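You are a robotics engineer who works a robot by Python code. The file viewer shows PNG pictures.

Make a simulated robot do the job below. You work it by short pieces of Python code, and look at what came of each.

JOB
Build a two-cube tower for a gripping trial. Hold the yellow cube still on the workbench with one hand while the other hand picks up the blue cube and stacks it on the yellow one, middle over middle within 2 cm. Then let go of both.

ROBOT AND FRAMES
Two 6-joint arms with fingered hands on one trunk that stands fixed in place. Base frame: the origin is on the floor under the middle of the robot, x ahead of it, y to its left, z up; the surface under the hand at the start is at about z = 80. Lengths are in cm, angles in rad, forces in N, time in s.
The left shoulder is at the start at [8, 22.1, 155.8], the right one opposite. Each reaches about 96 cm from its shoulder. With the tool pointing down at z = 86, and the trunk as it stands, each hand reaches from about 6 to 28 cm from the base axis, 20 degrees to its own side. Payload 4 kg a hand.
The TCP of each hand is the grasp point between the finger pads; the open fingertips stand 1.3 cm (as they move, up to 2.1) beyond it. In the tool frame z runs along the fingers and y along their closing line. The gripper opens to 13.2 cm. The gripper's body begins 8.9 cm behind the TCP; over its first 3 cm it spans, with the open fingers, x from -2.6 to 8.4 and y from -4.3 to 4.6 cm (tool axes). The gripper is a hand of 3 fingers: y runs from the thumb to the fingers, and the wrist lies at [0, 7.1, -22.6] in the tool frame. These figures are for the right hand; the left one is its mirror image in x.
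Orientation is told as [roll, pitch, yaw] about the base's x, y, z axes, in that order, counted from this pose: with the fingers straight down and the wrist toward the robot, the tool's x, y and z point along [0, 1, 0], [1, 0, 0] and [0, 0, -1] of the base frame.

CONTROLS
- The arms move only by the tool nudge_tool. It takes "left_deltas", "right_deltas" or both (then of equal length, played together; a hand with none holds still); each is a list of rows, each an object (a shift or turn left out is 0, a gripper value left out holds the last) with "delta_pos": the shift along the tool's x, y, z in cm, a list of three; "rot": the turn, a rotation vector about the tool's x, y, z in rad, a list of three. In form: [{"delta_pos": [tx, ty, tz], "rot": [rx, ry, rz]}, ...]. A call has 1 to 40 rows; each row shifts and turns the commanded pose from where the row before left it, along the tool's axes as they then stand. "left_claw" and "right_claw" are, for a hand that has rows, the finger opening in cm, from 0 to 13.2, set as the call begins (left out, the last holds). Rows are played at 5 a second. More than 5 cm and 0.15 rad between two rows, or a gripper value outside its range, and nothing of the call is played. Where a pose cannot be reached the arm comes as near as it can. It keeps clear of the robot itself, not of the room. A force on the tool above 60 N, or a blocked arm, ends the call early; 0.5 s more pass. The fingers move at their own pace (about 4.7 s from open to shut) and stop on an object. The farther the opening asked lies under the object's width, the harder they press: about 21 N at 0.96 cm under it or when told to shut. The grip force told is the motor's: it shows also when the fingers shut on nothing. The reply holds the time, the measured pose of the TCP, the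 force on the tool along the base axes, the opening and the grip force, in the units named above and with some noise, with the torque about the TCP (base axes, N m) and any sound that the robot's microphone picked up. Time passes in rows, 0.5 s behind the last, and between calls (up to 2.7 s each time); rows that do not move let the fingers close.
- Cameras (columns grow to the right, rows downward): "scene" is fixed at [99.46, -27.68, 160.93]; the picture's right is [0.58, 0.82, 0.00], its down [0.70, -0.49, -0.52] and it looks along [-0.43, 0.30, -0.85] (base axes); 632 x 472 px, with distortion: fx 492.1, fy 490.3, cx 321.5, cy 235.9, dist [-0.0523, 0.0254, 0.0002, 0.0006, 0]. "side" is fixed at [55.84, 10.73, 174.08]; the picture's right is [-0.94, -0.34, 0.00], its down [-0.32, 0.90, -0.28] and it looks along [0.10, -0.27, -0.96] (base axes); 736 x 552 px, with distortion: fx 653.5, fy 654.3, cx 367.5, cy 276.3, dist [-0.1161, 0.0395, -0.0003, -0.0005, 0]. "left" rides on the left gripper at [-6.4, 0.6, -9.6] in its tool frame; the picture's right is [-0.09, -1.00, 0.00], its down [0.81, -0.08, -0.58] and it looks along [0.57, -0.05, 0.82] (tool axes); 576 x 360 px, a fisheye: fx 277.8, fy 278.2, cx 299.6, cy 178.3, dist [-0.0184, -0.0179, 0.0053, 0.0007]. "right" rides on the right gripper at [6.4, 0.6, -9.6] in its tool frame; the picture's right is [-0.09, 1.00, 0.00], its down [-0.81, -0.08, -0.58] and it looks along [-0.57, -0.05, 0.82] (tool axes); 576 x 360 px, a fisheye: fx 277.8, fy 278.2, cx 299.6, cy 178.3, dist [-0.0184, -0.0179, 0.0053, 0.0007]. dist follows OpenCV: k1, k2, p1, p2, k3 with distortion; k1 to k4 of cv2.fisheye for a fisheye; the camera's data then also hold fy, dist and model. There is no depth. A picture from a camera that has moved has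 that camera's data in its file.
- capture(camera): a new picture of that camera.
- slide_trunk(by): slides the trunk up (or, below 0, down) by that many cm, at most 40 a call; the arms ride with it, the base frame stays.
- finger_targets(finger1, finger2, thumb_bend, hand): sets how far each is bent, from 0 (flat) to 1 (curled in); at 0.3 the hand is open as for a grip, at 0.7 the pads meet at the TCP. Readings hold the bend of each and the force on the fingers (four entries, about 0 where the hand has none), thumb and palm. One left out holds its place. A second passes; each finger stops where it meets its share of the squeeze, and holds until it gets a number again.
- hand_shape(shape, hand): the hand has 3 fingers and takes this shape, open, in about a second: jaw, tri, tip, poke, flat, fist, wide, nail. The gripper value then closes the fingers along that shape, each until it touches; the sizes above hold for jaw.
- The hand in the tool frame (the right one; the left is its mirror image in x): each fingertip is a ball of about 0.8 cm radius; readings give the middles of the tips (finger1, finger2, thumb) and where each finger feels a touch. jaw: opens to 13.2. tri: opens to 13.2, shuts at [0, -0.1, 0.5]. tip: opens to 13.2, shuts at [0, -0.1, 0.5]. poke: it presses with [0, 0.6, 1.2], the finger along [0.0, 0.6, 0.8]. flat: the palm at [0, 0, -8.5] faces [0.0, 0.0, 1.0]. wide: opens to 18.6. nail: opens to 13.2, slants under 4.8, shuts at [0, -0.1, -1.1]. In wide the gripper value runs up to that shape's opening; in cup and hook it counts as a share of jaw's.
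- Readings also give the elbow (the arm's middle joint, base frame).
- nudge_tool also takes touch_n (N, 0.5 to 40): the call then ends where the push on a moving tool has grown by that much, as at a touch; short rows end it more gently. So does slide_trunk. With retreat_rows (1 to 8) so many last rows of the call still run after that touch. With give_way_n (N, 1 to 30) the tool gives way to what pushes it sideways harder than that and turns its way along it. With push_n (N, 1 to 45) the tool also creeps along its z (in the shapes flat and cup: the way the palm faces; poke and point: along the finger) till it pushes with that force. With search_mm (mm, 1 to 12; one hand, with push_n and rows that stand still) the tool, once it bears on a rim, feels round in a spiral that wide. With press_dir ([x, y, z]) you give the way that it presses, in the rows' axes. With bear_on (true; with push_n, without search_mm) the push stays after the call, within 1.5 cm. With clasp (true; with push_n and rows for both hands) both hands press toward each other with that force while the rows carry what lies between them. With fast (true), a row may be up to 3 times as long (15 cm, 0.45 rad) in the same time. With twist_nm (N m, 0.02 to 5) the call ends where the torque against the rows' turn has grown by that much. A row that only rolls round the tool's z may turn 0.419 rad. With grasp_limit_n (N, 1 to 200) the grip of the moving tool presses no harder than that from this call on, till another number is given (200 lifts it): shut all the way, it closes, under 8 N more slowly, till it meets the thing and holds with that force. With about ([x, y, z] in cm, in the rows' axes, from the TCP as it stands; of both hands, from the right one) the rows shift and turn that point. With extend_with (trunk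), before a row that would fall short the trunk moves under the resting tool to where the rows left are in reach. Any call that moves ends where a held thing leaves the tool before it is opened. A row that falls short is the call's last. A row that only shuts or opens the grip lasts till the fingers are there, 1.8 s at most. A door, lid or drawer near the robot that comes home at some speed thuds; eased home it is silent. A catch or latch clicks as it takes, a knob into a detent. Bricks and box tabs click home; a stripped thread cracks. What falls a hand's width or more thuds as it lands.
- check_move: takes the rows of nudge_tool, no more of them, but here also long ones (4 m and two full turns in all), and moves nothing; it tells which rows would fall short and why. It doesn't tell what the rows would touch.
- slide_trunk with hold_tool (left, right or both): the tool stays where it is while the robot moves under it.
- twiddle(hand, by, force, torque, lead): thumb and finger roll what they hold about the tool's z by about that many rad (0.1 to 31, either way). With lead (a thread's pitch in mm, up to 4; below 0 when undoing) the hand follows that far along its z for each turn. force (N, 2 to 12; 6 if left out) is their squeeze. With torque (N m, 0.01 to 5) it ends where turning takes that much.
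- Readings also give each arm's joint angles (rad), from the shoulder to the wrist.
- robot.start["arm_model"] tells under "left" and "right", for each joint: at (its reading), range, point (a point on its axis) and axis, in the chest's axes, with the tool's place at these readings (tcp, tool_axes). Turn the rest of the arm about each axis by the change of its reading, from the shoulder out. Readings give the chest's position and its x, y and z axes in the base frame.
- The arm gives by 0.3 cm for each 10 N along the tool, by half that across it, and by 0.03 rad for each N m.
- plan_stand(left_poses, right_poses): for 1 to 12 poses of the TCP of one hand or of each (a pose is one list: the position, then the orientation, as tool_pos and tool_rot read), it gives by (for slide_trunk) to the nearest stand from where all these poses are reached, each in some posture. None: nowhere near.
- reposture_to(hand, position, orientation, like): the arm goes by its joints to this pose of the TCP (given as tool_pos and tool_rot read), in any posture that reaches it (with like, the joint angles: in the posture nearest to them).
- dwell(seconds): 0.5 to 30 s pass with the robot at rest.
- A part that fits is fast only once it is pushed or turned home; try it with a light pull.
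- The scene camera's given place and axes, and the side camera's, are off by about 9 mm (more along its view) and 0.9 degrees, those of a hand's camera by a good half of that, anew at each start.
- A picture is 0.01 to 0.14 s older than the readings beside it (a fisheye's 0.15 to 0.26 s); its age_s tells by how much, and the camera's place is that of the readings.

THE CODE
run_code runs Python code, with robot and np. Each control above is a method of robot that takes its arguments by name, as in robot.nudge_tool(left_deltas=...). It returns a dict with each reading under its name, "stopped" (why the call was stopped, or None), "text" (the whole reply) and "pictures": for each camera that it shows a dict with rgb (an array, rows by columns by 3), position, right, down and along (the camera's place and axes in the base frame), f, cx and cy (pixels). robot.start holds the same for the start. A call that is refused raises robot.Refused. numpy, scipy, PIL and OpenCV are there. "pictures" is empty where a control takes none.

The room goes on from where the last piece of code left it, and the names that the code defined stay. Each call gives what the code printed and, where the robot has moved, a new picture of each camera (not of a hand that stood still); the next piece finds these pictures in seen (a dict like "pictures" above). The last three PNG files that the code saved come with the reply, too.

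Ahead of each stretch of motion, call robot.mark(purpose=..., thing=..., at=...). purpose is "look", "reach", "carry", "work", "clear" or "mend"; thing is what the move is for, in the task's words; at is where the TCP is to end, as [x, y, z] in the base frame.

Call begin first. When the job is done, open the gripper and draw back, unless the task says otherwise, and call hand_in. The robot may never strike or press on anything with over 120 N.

Request:
begin()

```text
The code runs in /workdir/runs/start0.
time_s: 0.0
left_tool_pos: [60.11, 22.05, 94.2]
left_tool_rot: [-0.001, 0.002, 0.001]
left_force: [0.2, -0.5, 0.7]
left_torque: [-0.01, -0.03, -0.04]
left_finger_gap: 13.16
left_grip_force: 0.1
left_shape: jaw
left_bend: [0.3, 0.3, 0.3]
left_finger forces: [0.0, 0.0, 0.1, 0.1, 0.0, 0.1]
left_fingertips: [[-1.18, 7.42, 0.55], [1.25, 7.44, 0.52], [-0.04, -7.47, 0.39]]
left_joint angles: [0.0, 0.677, 0.0, 0.649, 0.0, -2.021, 0.0]
left_elbow: [34.45, 22.02, 128.92]
right_tool_pos: [60.03, -22.24, 94.28]
right_tool_rot: [-0.001, 0.001, 0.0]
right_force: [0.3, -0.7, -1.3]
right_torque: [-0.03, 0.01, -0.02]
right_finger_gap: 13.21
right_grip_force: 0.1
right_shape: jaw
right_bend: [0.3, 0.3, 0.3]
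right_finger forces: [0.0, 0.1, 0.0, 0.1, 0.1, 0.0]
right_fingertips: [[1.22, 7.43, 0.47], [-1.22, 7.43, 0.52], [0.03, -7.57, 0.49]]
right_joint angles: [0.0, 0.677, 0.0, 0.651, 0.0, -2.023, 0.0]
right_elbow: [34.19, -22.34, 129.09]
trunk travel left (down, up): [-81.1, 2.9]
chest position: [0.63, -0.09, 155.82]
chest axes: [[1.0, 0.0, -0.0036], [0.0, 1.0, 0.0], [0.0036, 0.0, 1.0]]
at 0 s; pictures: scene, right, left, side
```

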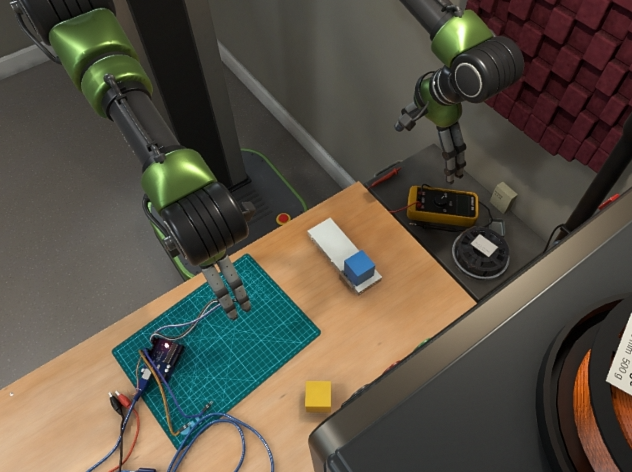

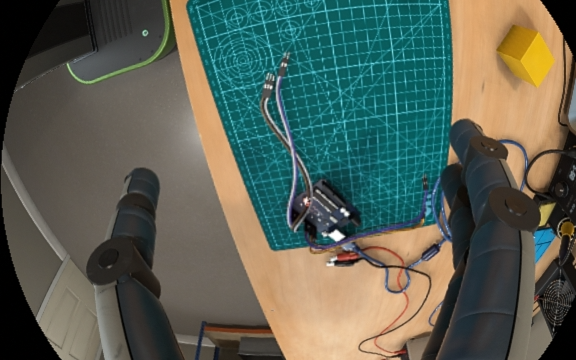

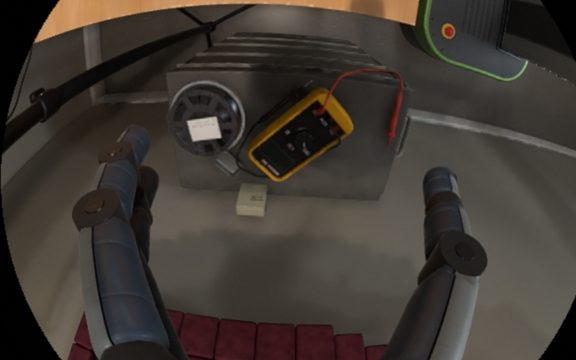

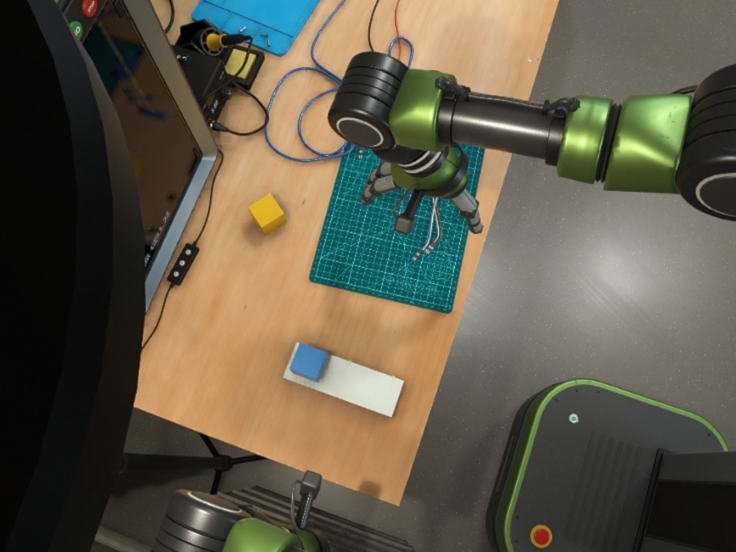

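```python
import json, cv2
from PIL import Image
s=robot.start
for k,v in s.items():
    if k=='pictures':
        for c,p in v.items():
            print(c,{kk:(vv if kk!='rgb' else vv.shape) for kk,vv in p.items()})
    elif k!='text': print(k,v)
P=s['pictures']
def crop(p,box,sc,name):
    im=Image.fromarray(np.asarray(p['rgb']).astype(np.uint8)).crop(box)
    im=im.resize((im.width*sc,im.height*sc),Image.BICUBIC); im.save(name)
crop(P['scene'],(280,200,420,440),5,'a.png')
crop(P['side'],(220,170,420,430),5,'b.png')
crop(P['right'],(456,0,576,120),6,'c.png')
```

```text
stopped None
time_s 0.0
left_tool_pos [60.11, 22.05, 94.2]
left_tool_rot [-0.001, 0.002, 0.001]
left_force [0.2, -0.5, 0.7]
left_torque [-0.01, -0.03, -0.04]
left_finger_gap 13.16
left_grip_force 0.1
left_shape jaw
left_bend [0.3, 0.3, 0.3]
left_finger forces [0.0, 0.0, 0.1, 0.1, 0.0, 0.1]
left_fingertips [[-1.18, 7.42, 0.55], [1.25, 7.44, 0.52], [-0.04, -7.47, 0.39]]
left_joint angles [0.0, 0.677, 0.0, 0.649, 0.0, -2.021, 0.0]
left_elbow [34.45, 22.02, 128.92]
right_tool_pos [60.03, -22.24, 94.28]
right_tool_rot [-0.001, 0.001, 0.0]
right_force [0.3, -0.7, -1.3]
right_torque [-0.03, 0.01, -0.02]
right_finger_gap 13.21
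right_grip_force 0.1
right_shape jaw
right_bend [0.3, 0.3, 0.3]
right_finger forces [0.0, 0.1, 0.0, 0.1, 0.1, 0.0]
right_fingertips [[1.22, 7.43, 0.47], [-1.22, 7.43, 0.52], [0.03, -7.57, 0.49]]
right_joint angles [0.0, 0.677, 0.0, 0.651, 0.0, -2.023, 0.0]
right_elbow [34.19, -22.34, 129.09]
trunk travel left (down, up) [-81.1, 2.9]
chest position [0.63, -0.09, 155.82]
chest axes [[1.0, 0.0, -0.0036], [0.0, 1.0, 0.0], [0.0036, 0.0, 1.0]]
scene {'position': array([ 99.46, -27.68, 160.93]), 'right': array([0.5752, 0.818 , 0.    ]), 'down': array([ 0.6978, -0.4907, -0.5218]), 'along': array([-0.4268,  0.3001, -0.8531]), 'f': 492.1, 'cx': 321.5, 'cy': 235.9, 'fy': 490.3, 'dist': array([-0.0523,  0.0254,  0.0002,  0.0006,  0.    ]), 'model': 'radial', 'age_s': 0.014, 'rgb': (472, 632, 3)}
right {'position': array([ 60.54, -15.73, 103.95]), 'right': array([ 0.9958, -0.0918, -0.0031]), 'down': array([-0.0734, -0.8148,  0.5751]), 'along': array([-0.0554, -0.5725, -0.818 ]), 'f': 277.8, 'cx': 299.6, 'cy': 178.3, 'fy': 278.2, 'dist': array([-0.0184, -0.0179,  0.0053,  0.0007]), 'model': 'fisheye', 'age_s': 0.189, 'rgb': (360, 576, 3)}
left {'position': array([ 60.61,  15.68, 103.82]), 'right': array([-0.9957, -0.0929,  0.0017]), 'down': array([-0.075 ,  0.8144,  0.5754]), 'along': array([-0.0549,  0.5729, -0.8178]), 'f': 277.8, 'cx': 299.6, 'cy': 178.3, 'fy': 278.2, 'dist': array([-0.0184, -0.0179,  0.0053,  0.0007]), 'model': 'fisheye', 'age_s': 0.194, 'rgb': (360, 576, 3)}
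side {'position': array([ 55.84,  10.73, 174.08]), 'right': array([-0.9414, -0.3374,  0.    ]), 'down': array([-0.3237,  0.9032, -0.2817]), 'along': array([ 0.0951, -0.2652, -0.9595]), 'f': 653.5, 'cx': 367.5, 'cy': 276.3, 'fy': 654.3, 'dist': array([-0.1161,  0.0395, -0.0003, -0.0005,  0.    ]), 'model': 'radial', 'age_s': 0.019, 'rgb': (552, 736, 3)}
arm_model {'left': {'at': [0.0, 0.67649, 0.0, 0.64944, 0.0, -2.02161, 0.0], 'range': [[-1.8675, 1.8675], [-1.15192, 2.16421], [0.0, 0.0], [0.03491, 2.56563], [-2.86234, 2.86234], [-2.00713, 2.00713], [-3.00197, 3.00197]], 'point': [[7.4, 22.08, 10.4], [7.44, 22.08, 0.04], [14.52, 22.08, -8.71], [33.97, 22.08, -26.73], [43.69, 22.08, -33.03], [66.28, 22.08, -38.58], [61.81, 22.08, -43.97]], 'axis': [[-0.0036, 0.0, 1.0], [0.0, -1.0, 0.0], [0.0, 0.0, 0.0], [0.0, -1.0, 0.0], [-0.971, 0.0, 0.239], [0.0, -1.0, 0.0], [0.6382, 0.0, 0.7699]], 'slides': [False, False, False, False, False, False, False], 'tcp': [59.34, 22.08, -61.19], 'tool_axes': [[0.0, 1.0, 0.0], [1.0, 0.0, 0.0059], [0.0059, 0.0, -1.0]]}, 'right': {'at': [0.0, 0.67649, 0.0, 0.65136, -0.00017, -2.02371, 0.0], 'range': [[-1.8675, 1.8675], [-1.15192, 2.16421], [0.0, 0.0], [0.03491, 2.56563], [-2.86234, 2.86234], [-2.00713, 2.00713], [-3.00197, 3.00197]], 'point': [[7.4, -22.08, 10.4], [7.44, -22.08, 0.04], [14.51, -22.08, -8.71], [33.97, -22.08, -26.73], [43.7, -22.08, -33.01], [66.3, -22.08, -38.53], [61.83, -22.08, -43.92]], 'axis': [[0.0036, 0.0, -1.0], [0.0, -1.0, 0.0], [0.0, 0.0, 0.0], [0.0, -1.0, 0.0], [0.9715, 0.0, -0.2371], [0.0001, -1.0, 0.0001], [-0.6383, -0.0001, -0.7698]], 'slides': [False, False, False, False, False, False, False], 'tcp': [59.36, -22.08, -61.13], 'tool_axes': [[0.0, 1.0, -0.0001], [1.0, 0.0, 0.0059], [0.0059, -0.0001, -1.0]]}}
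at 0 s; pictures: a.png, b.png, c.png
```

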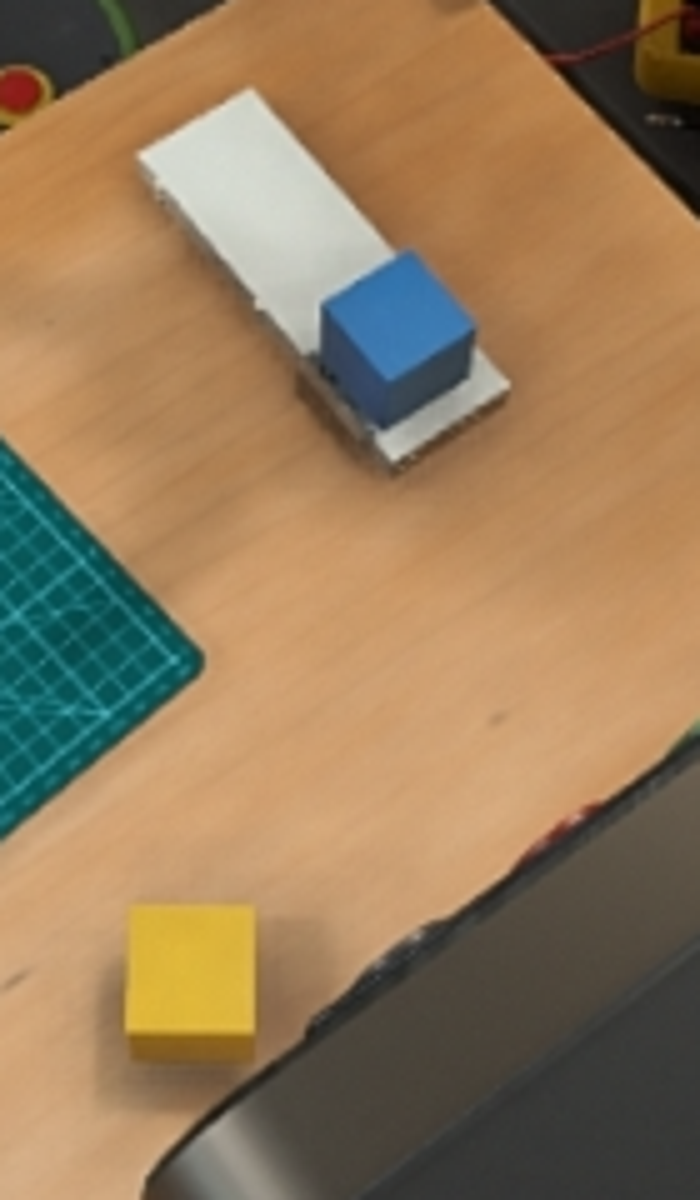

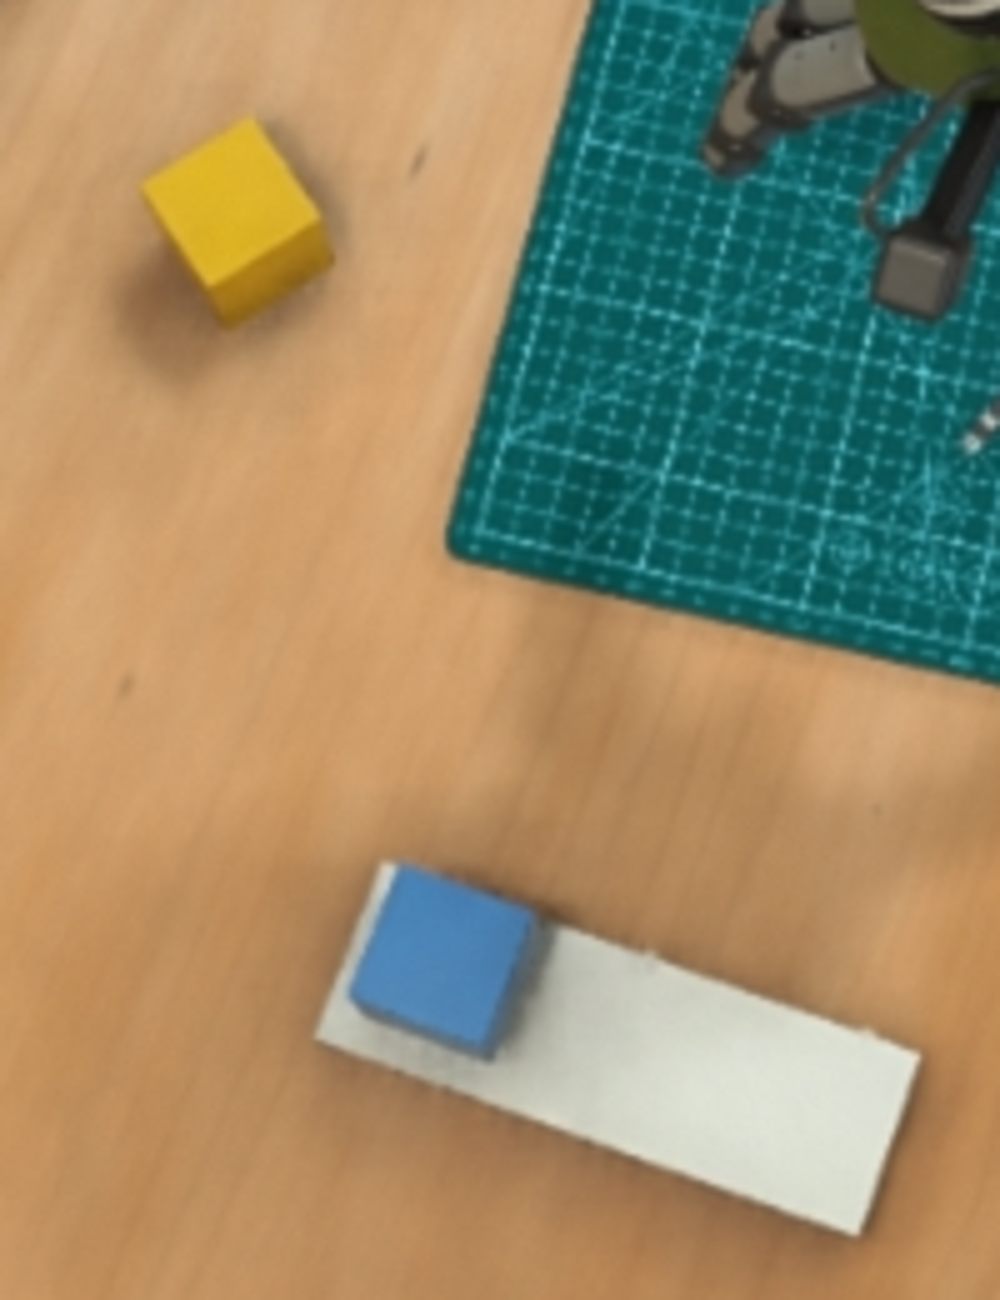

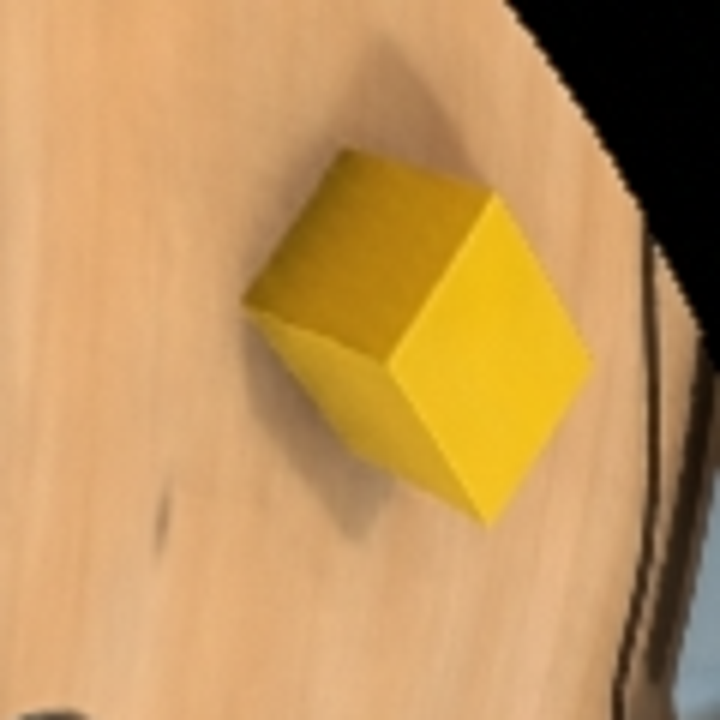

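```python
from scipy.spatial.transform import Rotation as Rot
from scipy.optimize import least_squares
def Kof(p): return np.array([[p['f'],0,p['cx']],[0,p['fy'],p['cy']],[0,0,1.]])
def ray(p,uv):
    uv=np.array(uv,float).reshape(1,1,2)
    if p['model']=='fisheye': n=cv2.fisheye.undistortPoints(uv,Kof(p),np.array(p['dist'],float).reshape(4,1))[0,0]
    else: n=cv2.undistortPoints(uv,Kof(p),np.array(p['dist'],float))[0,0]
    d=n[0]*p['right']+n[1]*p['down']+p['along']; return np.array(p['position'],float),d/np.linalg.norm(d)
def proj(p,X):
    X=np.atleast_2d(np.array(X,float))-p['position']
    c=np.stack([X@p['right'],X@p['down'],X@p['along']],1)
    if p['model']=='fisheye':
        r=np.hypot(c[:,0],c[:,1]); th=np.arctan2(r,c[:,2]); k=p['dist']
        td=th*(1+k[0]*th**2+k[1]*th**4+k[2]*th**6+k[3]*th**8)
        return np.stack([p['f']*td*c[:,0]/r+p['cx'],p['fy']*td*c[:,1]/r+p['cy']],1)
    return cv2.projectPoints(c,np.zeros(3),np.zeros(3),Kof(p),np.array(p['dist'],float))[0][:,0]
def atz(p,uv,z):
    o,d=ray(p,uv); return o+d*(z-o[2])/d[2]
def tri(obs):
    A=np.zeros((3,3));b=np.zeros(3);R=[]
    for p,uv in obs:
        o,d=ray(p,uv);M=np.eye(3)-np.outer(d,d);A+=M;b+=M@o;R.append((o,M))
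    X=np.linalg.solve(A,b); return X,[round(float(np.linalg.norm(M@(X-o))),2) for o,M in R]
def uc(pt,box,sc): return ((pt[0]+.5)/sc-.5+box[0],(pt[1]+.5)/sc-.5+box[1])
A=lambda x,y:uc((x,y),(280,200),5); B=lambda x,y:uc((x,y),(220,170),5); C=lambda x,y:uc((x,y),(456,0),6)
sc,sd,rc=P['scene'],P['side'],P['right']
np.set_printoptions(precision=2,suppress=True)
print('yellow top')
for n,pts in dict(scene=[A(129,906),A(255,906),A(255,1033),A(126,1033)],side=[B(251,118),B(322,218),B(211,291),B(142,188)],right=[C(497,191),C(594,365),C(490,527),C(388,366)]).items():
    print(n,[atz(P[n],u,84) for u in pts])
print('blue top')
for n,pts in dict(scene=[A(410,250),A(476,326),A(389,382),A(321,303)],side=[B(402,864),B(535,909),B(488,1045),B(350,997)]).items():
    print(n,[atz(P[n],u,85) for u in pts])
print('white')
for a,b in [(A(252,88),B(860,1235)),(A(137,157),B(920,1054)),(A(511,385),B(315,1036)),(A(392,464),B(382,862))]:
    print(tri([(sc,a),(sd,b)]))
print('mat corner',tri([(sc,A(205,662)),(sd,B(448,555))]))
print('knot',tri([(sc,A(498,718)),(sd,B(125,685))]))
print('knot2',tri([(sc,A(12,980)),(sd,B(418,162)),(rc,C(163,520))]))
print('table corner',tri([(sc,(360,181)),(sd,(399,505))]))
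```

```text
yellow top
scene [array([ 81.25, -17.95,  84.  ]), array([ 83.5 , -14.73,  84.  ]), array([ 86.65, -16.99,  84.  ]), array([ 84.4, -20.2,  84. ])]
side [array([ 82.93, -21.43,  84.  ]), array([ 79.71, -19.16,  84.  ]), array([ 81.94, -15.92,  84.  ]), array([ 85.15, -18.25,  84.  ])]
right [array([ 82.41, -15.35,  84.  ]), array([ 85.65, -17.77,  84.  ]), array([ 83.24, -21.01,  84.  ]), array([ 80.03, -18.66,  84.  ])]
blue top
scene [array([67.92,  3.22, 85.  ]), array([71.69,  3.23, 85.  ]), array([71.68, -0.59, 85.  ]), array([67.83, -0.65, 85.  ])]
side [array([70.25, -1.78, 85.  ]), array([66.34, -1.86, 85.  ]), array([66.22,  2.08, 85.  ]), array([70.25,  2.14, 85.  ])]
white
(array([55.67,  3.88, 80.08]), [1.06, 1.06])
(array([55.7 , -1.59, 80.  ]), [1.02, 1.02])
(array([72.14,  3.79, 80.73]), [0.94, 0.94])
(array([72.15, -1.6 , 80.63]), [0.91, 0.91])
mat corner (array([ 73.94, -11.12,  79.33]), [0.98, 0.98])
knot (array([81.53, -4.11, 79.63]), [0.92, 0.92])
knot2 (array([ 79.3 , -22.72,  79.35]), [1.1, 0.88, 0.23])
table corner (array([50.71, 15.1 , 78.18]), [1.21, 1.21])
at 0 s; pictures: none, as the robot has not moved
```

```python
crop(P['scene'],(0,0,632,472),3,'a.png')
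im=np.asarray(P['side']['rgb']).astype(float)/255
Image.fromarray((im**0.6*255).astype(np.uint8)).resize((736*2,552*2),Image.BICUBIC).save('b.png')
crop(P['right'],(0,0,576,360),3,'c.png')
```

```text
at 0 s; pictures: a.png, b.png, c.png
```

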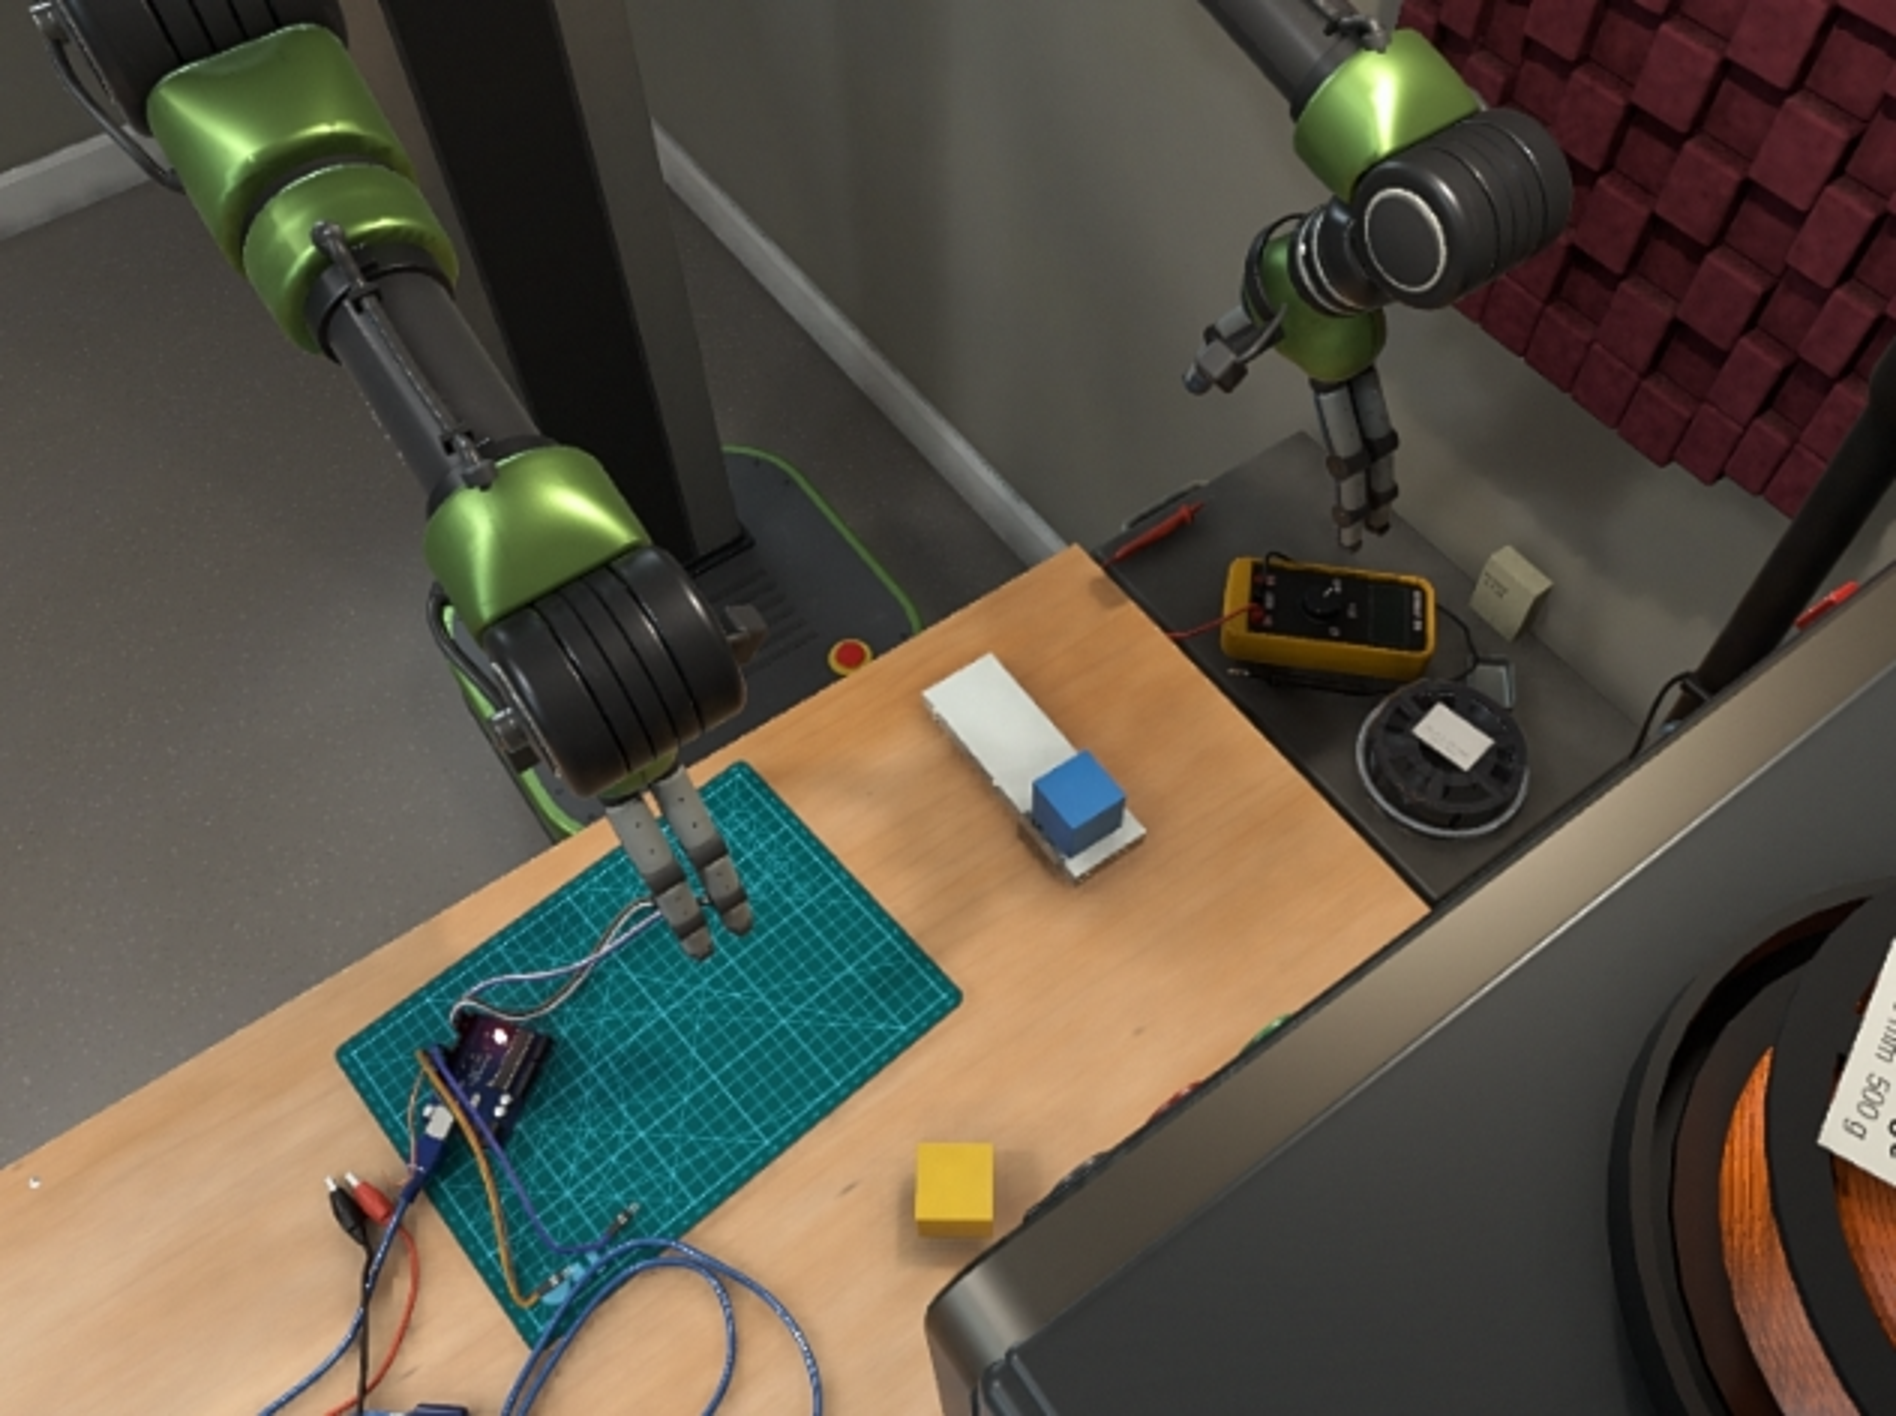

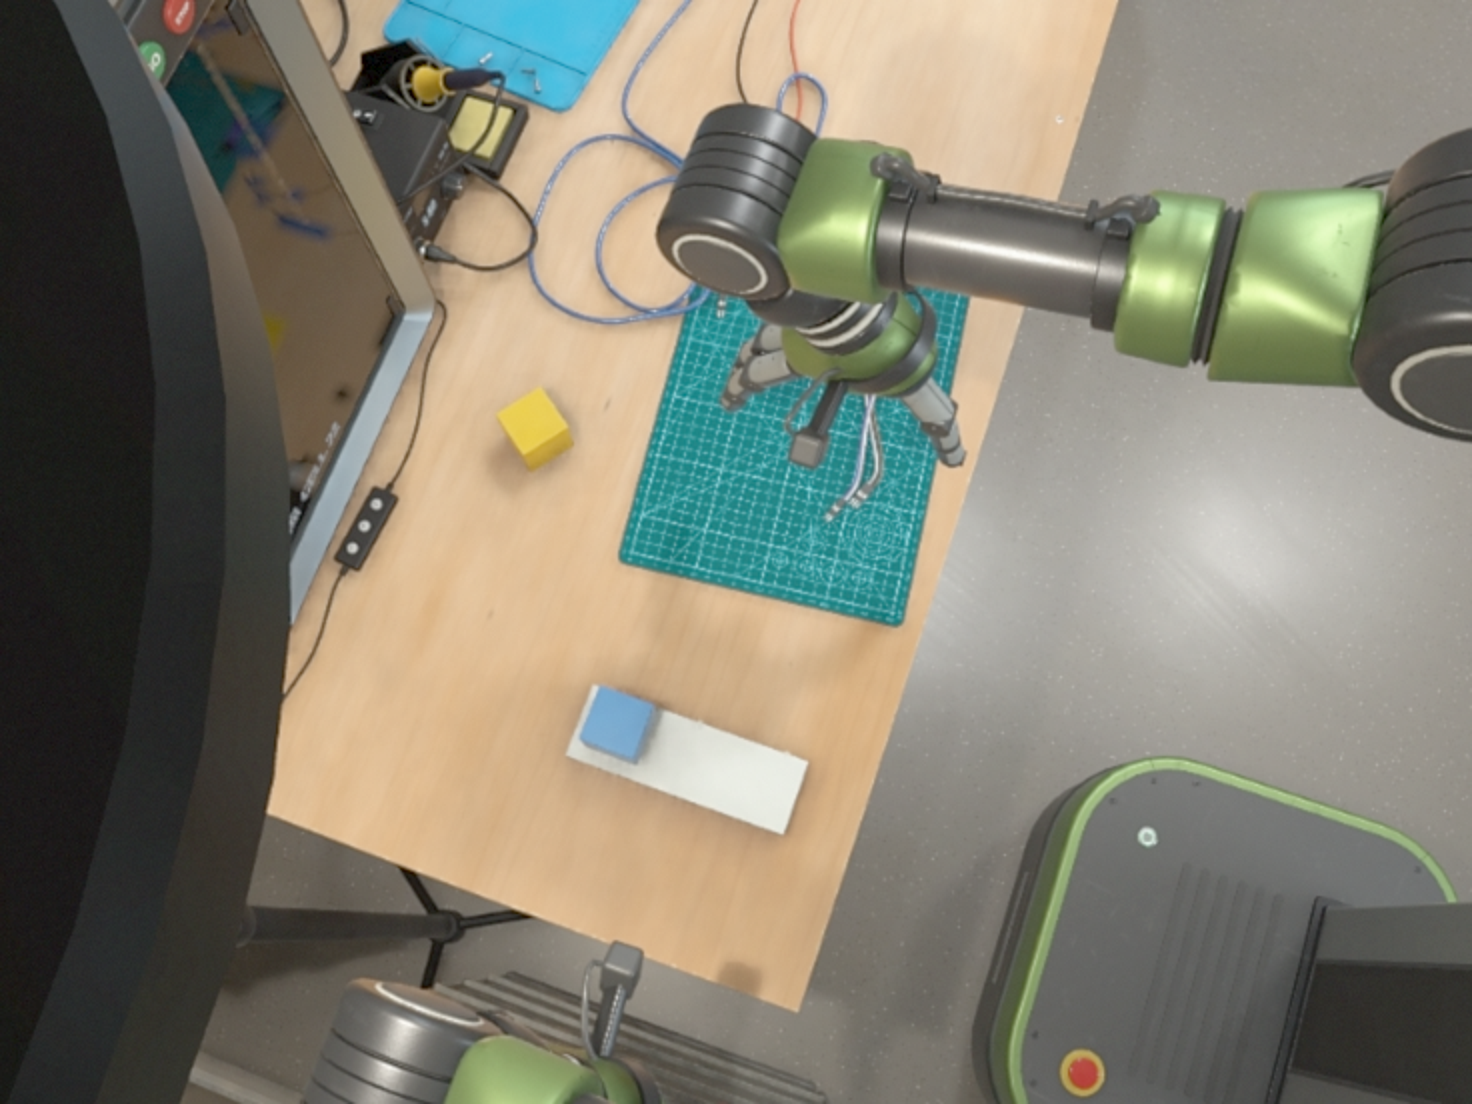

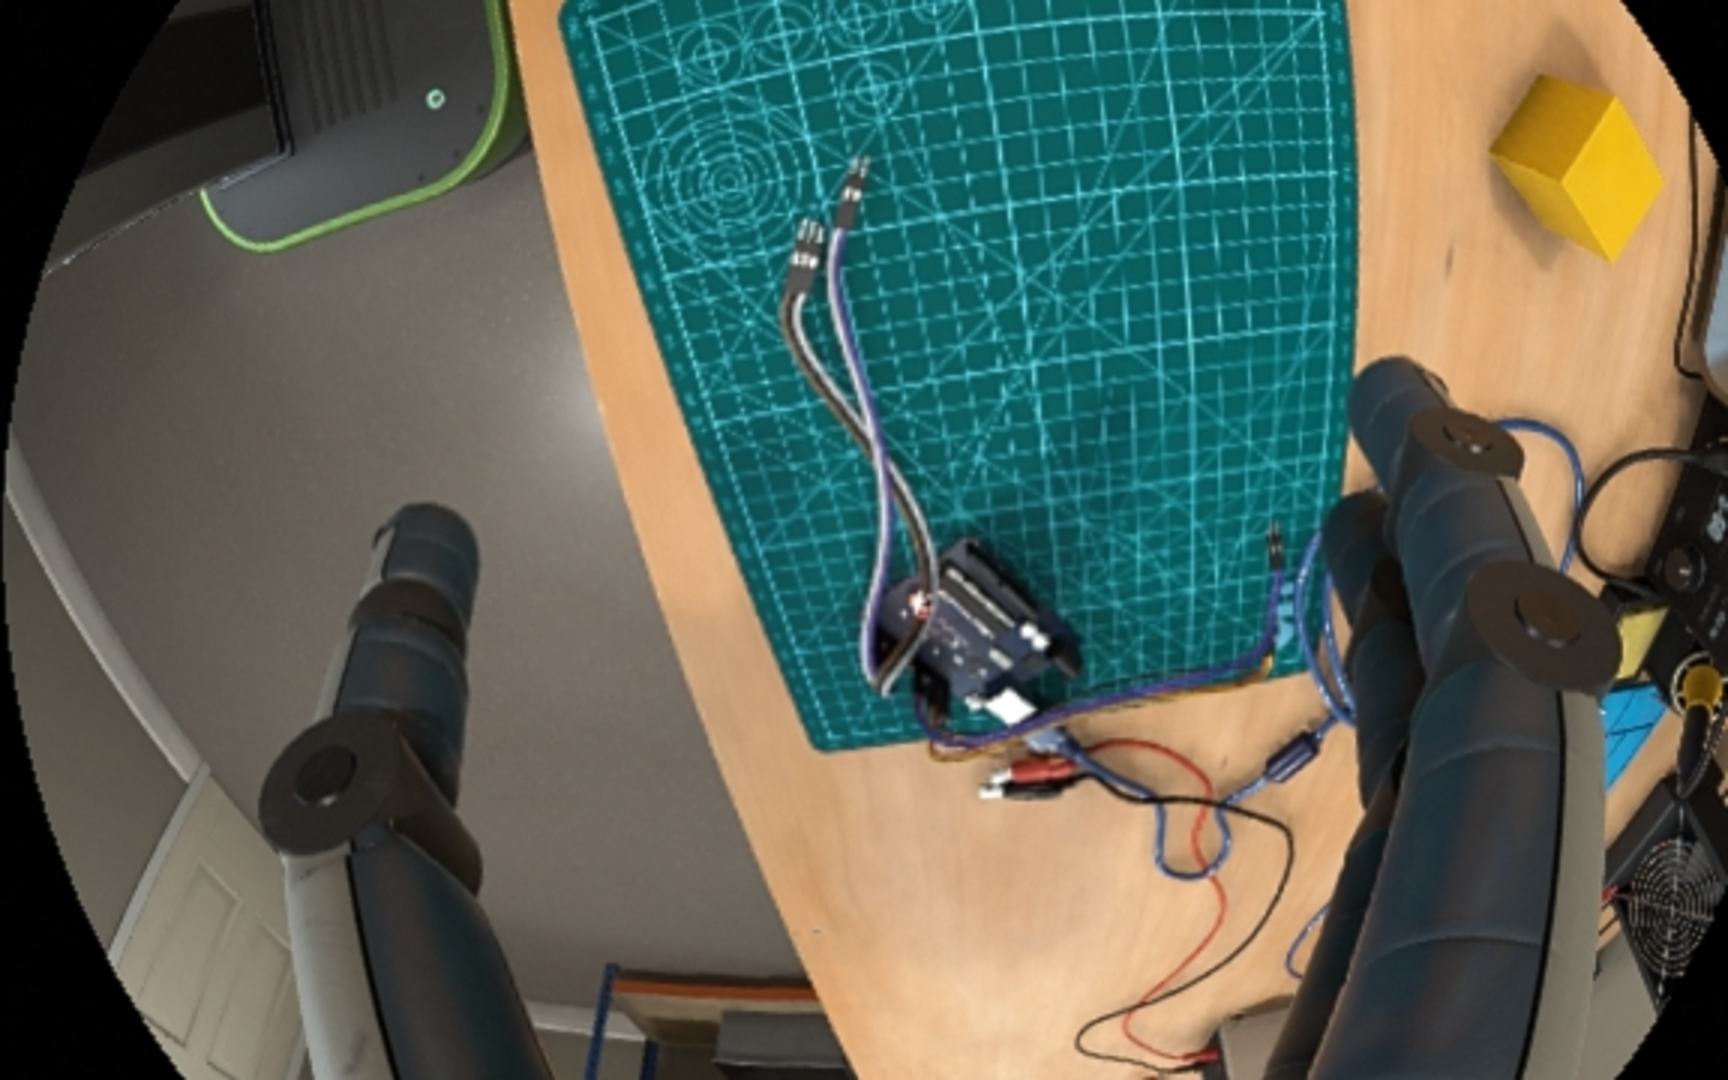

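```python
from PIL import ImageDraw
R0=np.array([[0,1,0],[1,0,0],[0,0,-1.]]).T
def Rof(rpy): return Rot.from_euler('xyz',rpy).as_matrix()@R0
def rpyof(R): return Rot.from_matrix(R@R0.T).as_euler('xyz')
def pose(r,h): return np.array(r[h+'_tool_pos'],float),Rof(r[h+'_tool_rot'])
def tips(r,h):
    p,R=pose(r,h); return np.array(r[h+'_fingertips'])@R.T+p
def view(p,box,sc,pts=None,gam=1,rad=None,lines=None):
    a=(np.asarray(p['rgb']).astype(float)/255)**gam*255
    im=Image.fromarray(a.astype(np.uint8)).crop(box); im=im.resize((im.width*sc,im.height*sc),Image.BICUBIC)
    d=ImageDraw.Draw(im)
    f=lambda u:((u[0]-box[0]+.5)*sc-.5,(u[1]-box[1]+.5)*sc-.5)
    if pts is not None:
        for X,u in zip(pts,proj(p,pts)):
            x,y=f(u); r=3 if rad is None else rad/np.linalg.norm(X-p['position'])*p['f']*sc
            d.ellipse([x-r,y-r,x+r,y+r],outline=(255,0,0))
    if lines is not None:
        for a_,b_ in lines:
            u=proj(p,np.linspace(a_,b_,8)); d.line([f(q) for q in u],fill=(255,0,0))
    return im
def cat(ims):
    W=sum(i.width for i in ims);H=max(i.height for i in ims);o=Image.new('RGB',(W,H));x=0
    for i in ims:o.paste(i,(x,0));x+=i.width
    return o
T=np.vstack([tips(s,'left'),tips(s,'right')])
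cat([view(sc,(195,260,275,340),8,T,.7,.8),view(sc,(385,105,475,195),8,T,.7,.8)]).save('a.png')
view(sd,(345,160,505,260),8,T,.7,.8).save('b.png')
cat([view(rc,(80,100,520,260),2,T[3:],.7,.8),view(P['left'],(80,100,520,260),2,T[:3],.7,.8)]).save('c.png')
```

```text
at 0 s; pictures: a.png, b.png, c.png
```

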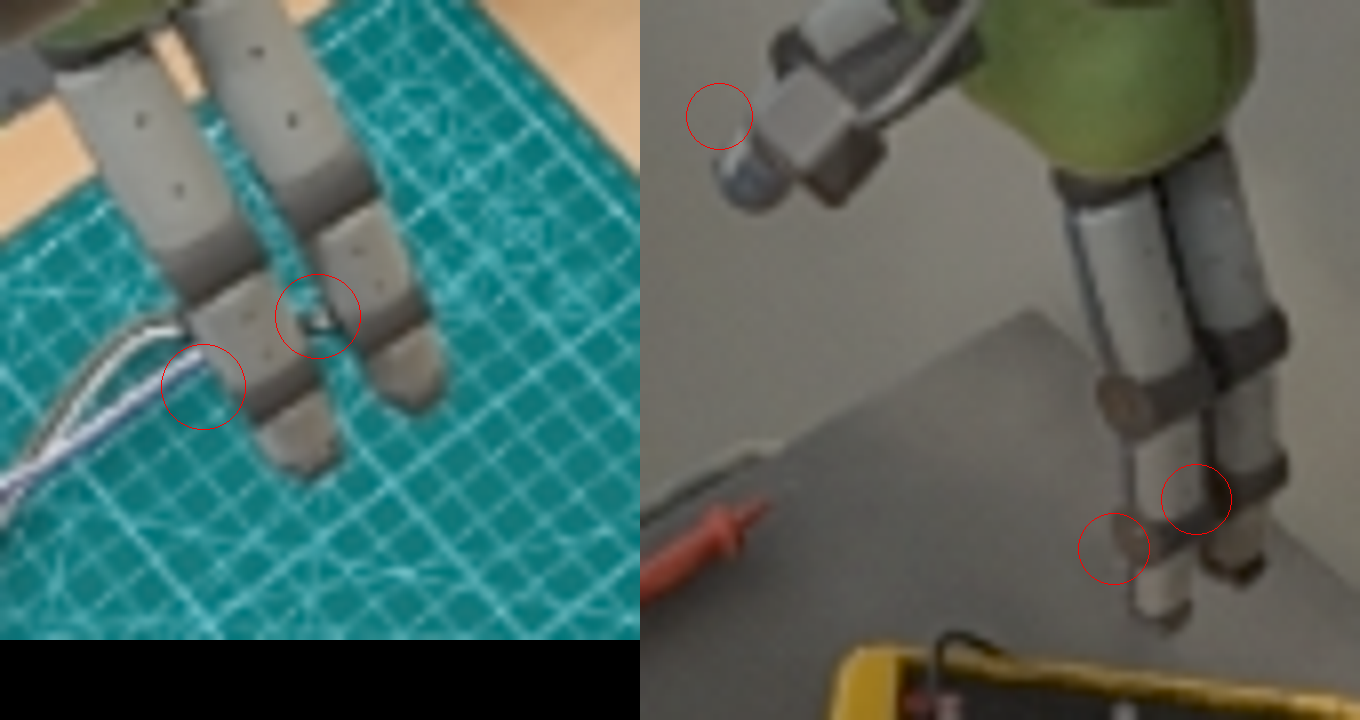

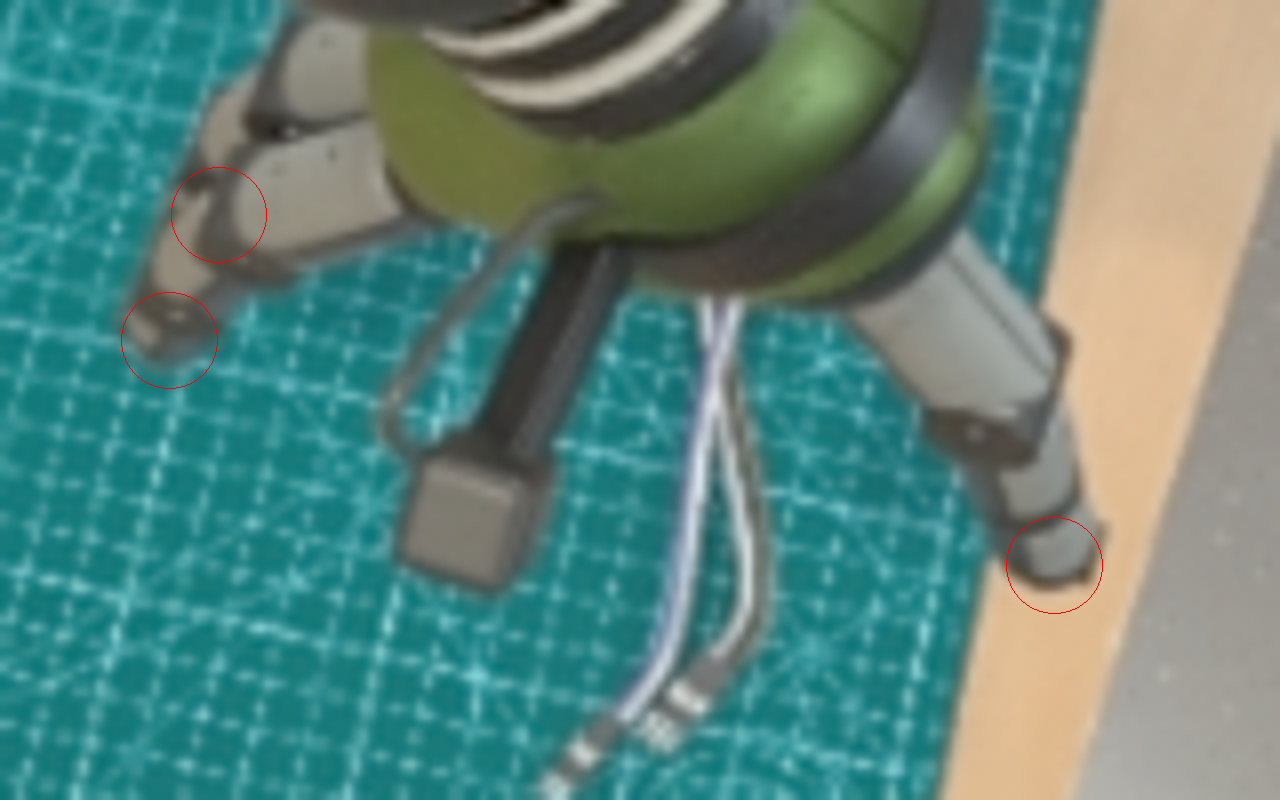

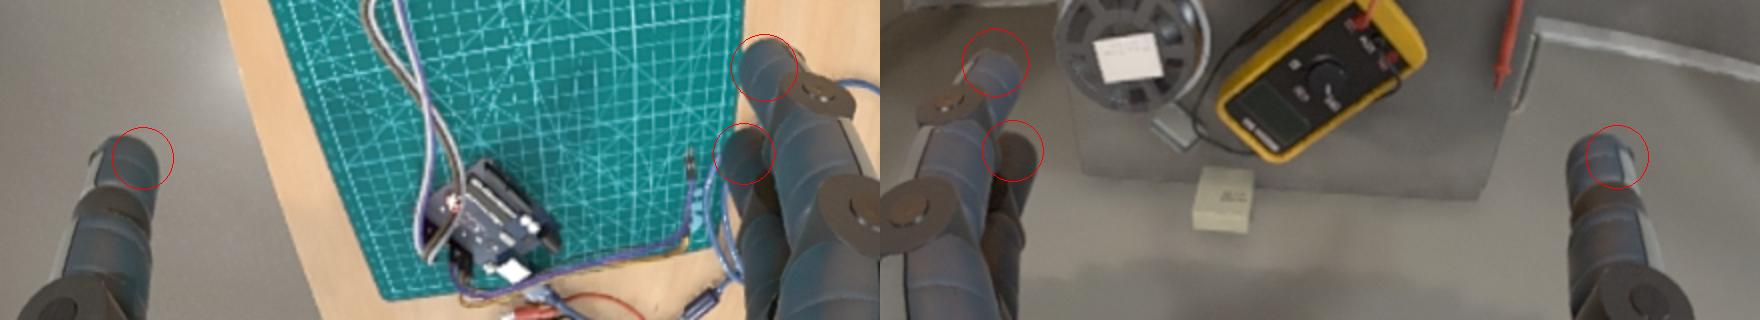

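```python
def adj(p,d):
    # d: shift in camera axes (cm), turn in camera axes (rad)
    M=np.stack([p['right'],p['down'],p['along']],1); U,_,V=np.linalg.svd(M); M=U@V
    q=dict(p); q['position']=np.array(p['position'])+M@d[:3]; M2=M@Rot.from_rotvec(d[3:]).as_matrix()
    q['right'],q['down'],q['along']=M2.T; return q
def cube(c):  # x,y,zbottom,yaw,size ; corners 0-3 top, 4-7 bottom : (+,+),(-,+),(-,-),(+,-)
    x,y,z,a,w=c; u=np.array([np.cos(a),np.sin(a),0]);v=np.array([-np.sin(a),np.cos(a),0])
    return np.array([np.array([x,y,z+k*w])+i*w/2*u+j*w/2*v for k in(1,0) for i,j in((1,1),(-1,1),(-1,-1),(1,-1))])
EDG=[(0,1),(1,2),(2,3),(3,0),(4,5),(5,6),(6,7),(7,4),(0,4),(1,5),(2,6),(3,7)]
S3=lambda x,y:uc((x,y),(0,0),3); D2=lambda x,y:uc((x,y),(0,0),2)
tipobs=[('scene',3,uc((403,368),(195,260),8)),('scene',4,uc((297,434),(195,260),8)),
 ('scene',2,uc((752-640,178),(385,105),8)),('scene',0,uc((1158-640,598),(385,105),8)),('scene',1,uc((1232-640,552),(385,105),8)),
 ('side',3,uc((176,320),(345,160),8)),('side',5,uc((1048,543),(345,160),8))]
cubeobs=[('scene','Y',2,A(129,906)),('scene','Y',1,A(255,906)),('scene','Y',0,A(255,1033)),('scene','Y',3,A(126,1033)),('scene','Y',4,A(253,1061)),('scene','Y',7,A(131,1061)),
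 ('side','Y',3,B(251,118)),('side','Y',2,B(322,218)),('side','Y',1,B(211,291)),('side','Y',0,B(142,188)),('side','Y',6,B(333,259)),('side','Y',5,B(227,328)),
 ('right','Y',1,C(497,191)),('right','Y',0,C(594,365)),('right','Y',3,C(490,527)),('right','Y',2,C(388,366)),('right','Y',5,C(343,147)),('right','Y',6,C(242,303)),('right','Y',7,C(350,450)),
 ('scene','B',1,A(410,250)),('scene','B',0,A(476,326)),('scene','B',3,A(389,382)),('scene','B',2,A(321,303)),('scene','B',7,A(385,430)),('scene','B',4,A(469,375)),
 ('side','B',3,B(402,864)),('side','B',2,B(535,909)),('side','B',1,B(488,1045)),('side','B',0,B(350,997))]
flat=[ [('scene',A(498,718)),('side',B(125,685))],
 [('scene',A(12,980)),('side',B(418,162)),('right',C(163,520))],
 [('scene',S3(1076,544)),('side',D2(798,1011))],
 [('scene',A(178,660)),('side',B(478,533))],
 [('side',D2(876,537)),('right',S3(727,180))],
 [('side',B(850,548)),('right',S3(935,5))],
 [('side',B(510,438)),('right',S3(1322,15))],
 [('scene',S3(34,1183)),('side',D2(1059,119)),('right',S3(817,930))],
 [('scene',S3(334,1052)),('right',S3(815,752))],
 [('scene',S3(636,1205)),('side',D2(721,317)),('right',S3(1274,524))]]
free=[ [('scene',S3(850,655)),('side',D2(1082,1071)),('left',(448.5,31))], [('side',D2(1147,836)),('right',S3(435,98))],
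 [('scene',A(252,88)),('side',B(860,1235))],[('scene',A(137,157)),('side',B(920,1054))],[('scene',A(511,385)),('side',B(315,1036))],[('scene',A(392,464)),('side',B(382,862))]]
names=['scene','side','right','left']
def unpack(x):
    cams={n:adj(P[n],x[6*i:6*i+6]) for i,n in enumerate(names)}
    zt=x[24]; Y=[x[25],x[26],zt,x[27],x[28]]; Bc=x[29:34]
    F=x[34:34+2*len(flat)].reshape(-1,2); G=x[34+2*len(flat):].reshape(-1,3)
    return cams,zt,Y,Bc,F,G
def res(x):
    cams,zt,Y,Bc,F,G=unpack(x); r=[]
    for i,n in enumerate(names):
        k=1 if i<2 else .55
        r+=list(x[6*i:6*i+3]/(np.array([.45,.45,.7])*k))+list(x[6*i+3:6*i+6]/(.01*k))
    r.append((zt-80)/1.)
    for n,i,u in tipobs: r+=list((proj(cams[n],T[i])[0]-u)/1.2)
    cs={'Y':cube(Y),'B':cube(Bc)}
    for n,c,i,u in cubeobs: r+=list((proj(cams[n],cs[c][i])[0]-u)/.5)
    for f,o in zip(F,flat):
        for n,u in o: r+=list((proj(cams[n],[f[0],f[1],zt+.1])[0]-u)/.8)
    for g,o in zip(G,free):
        for n,u in o: r+=list((proj(cams[n],g)[0]-u)/.7)
    return np.array(r)
x0=np.r_[np.zeros(24),80,82.6,-18.4,-.61,4,68.3,0.2,81,0,4,np.ravel([atz(P[o[0][0]],o[0][1],80)[:2] for o in flat]),np.ravel([tri([(P[n],u) for n,u in o])[0] for o in free])]
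sol=least_squares(res,x0,loss='soft_l1')
cams,zt,Y,Bc,F,G=unpack(sol.x); dcam={n:sol.x[6*i:6*i+6] for i,n in enumerate(names)}
np.set_printoptions(precision=3,suppress=True)
print(dcam); print(zt,np.array(Y),Bc); print(F,G); print(np.round(sol.fun,1))
cov=np.linalg.inv(sol.jac.T@sol.jac); print(np.sqrt(np.diag(cov))[24:34])
```

```text
{'scene': array([-0.459, -0.127, -1.502,  0.012, -0.011,  0.011]), 'side': array([-0.241,  0.121, -0.631, -0.003,  0.001,  0.005]), 'right': array([ 0.215, -0.148,  0.598, -0.002,  0.004,  0.001]), 'left': array([ 0.109,  0.059, -0.076, -0.001,  0.006,  0.004])}
80.10800466117799 [ 82.493 -18.383  80.108  -0.626   3.935] [68.263  0.71  81.703  0.005  3.918]
[[ 80.808  -4.258]
 [ 78.501 -22.815]
 [ 50.089  14.841]
 [ 72.548 -12.122]
 [ 55.56  -19.701]
 [ 61.747 -15.413]
 [ 72.864 -15.266]
 [ 51.918 -60.189]
 [ 54.636 -43.189]
 [ 72.742 -32.896]] [[ 15.282  13.096  25.842]
 [ 15.747 -13.432  27.604]
 [ 54.988   3.801  81.524]
 [ 54.994  -1.633  81.382]
 [ 71.423   3.697  81.695]
 [ 71.413  -1.692  81.545]]
[-1.  -0.3 -2.1  1.2 -1.1  1.1 -0.5  0.3 -0.9 -0.3  0.1  0.5  0.9 -0.6
  1.6 -0.4  0.7  0.2  0.4  0.2 -0.2 -0.2  1.   0.8  0.1  0.2  0.  -0.4
  0.5  0.9  0.1 -0.2  0.1  0.4 -0.3 -0.1  0.3  0.7 -0.2  0.3  0.1 -0.6
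  0.4 -0.5  0.   0.3 -0.3  0.3  0.2  0.4 -0.2  0.1 -0.2 -0.3 -0.3 -0.5
 -1.1 -0.6 -0.4  1.5  2.2  1.   2.  -0.4  0.3 -0.1 -0.5  0.3  0.2 -0.2
 -0.4  0.5  0.2 -0.4  0.1  0.7  0.2 -0.7 -0.8  0.2 -0.6 -0.   0.1  0.2
  0.2 -0.4  0.7 -0.3  0.3 -0.2 -0.1 -0.1  0.5 -1.1 -0.1  0.5  0.1  0.1
  0.1  0.2  0.   0.4 -0.5  0.6  0.2  0.7  0.5  0.1 -1.1 -0.2 -0.3 -0.5
  0.2 -0.2  0.4  0.1 -1.6 -0.2 -0.5  0.5  0.5  0.3  0.1 -1.5 -0.2 -0.7
  0.1  0.1 -0.7  0.  -0.1  0.5  1.  -0.5 -0.2  0.2 -0.5  0.2  0.9 -0.1
 -0.4 -1.  -0.6  0.1  0.3 -0.1 -0.   0.4  0.2  0.  -0.   0.  -0.  -0.4
 -0.  -0.2  0.1  0.3  0.   0.2 -0.1 -0.1 -0.  -0.1  0.   0.5  0.   0.3
 -0.2]
[0.293 0.126 0.111 0.008 0.033 0.11  0.115 0.289 0.011 0.045]
at 0 s; pictures: none, as the robot has not moved
```

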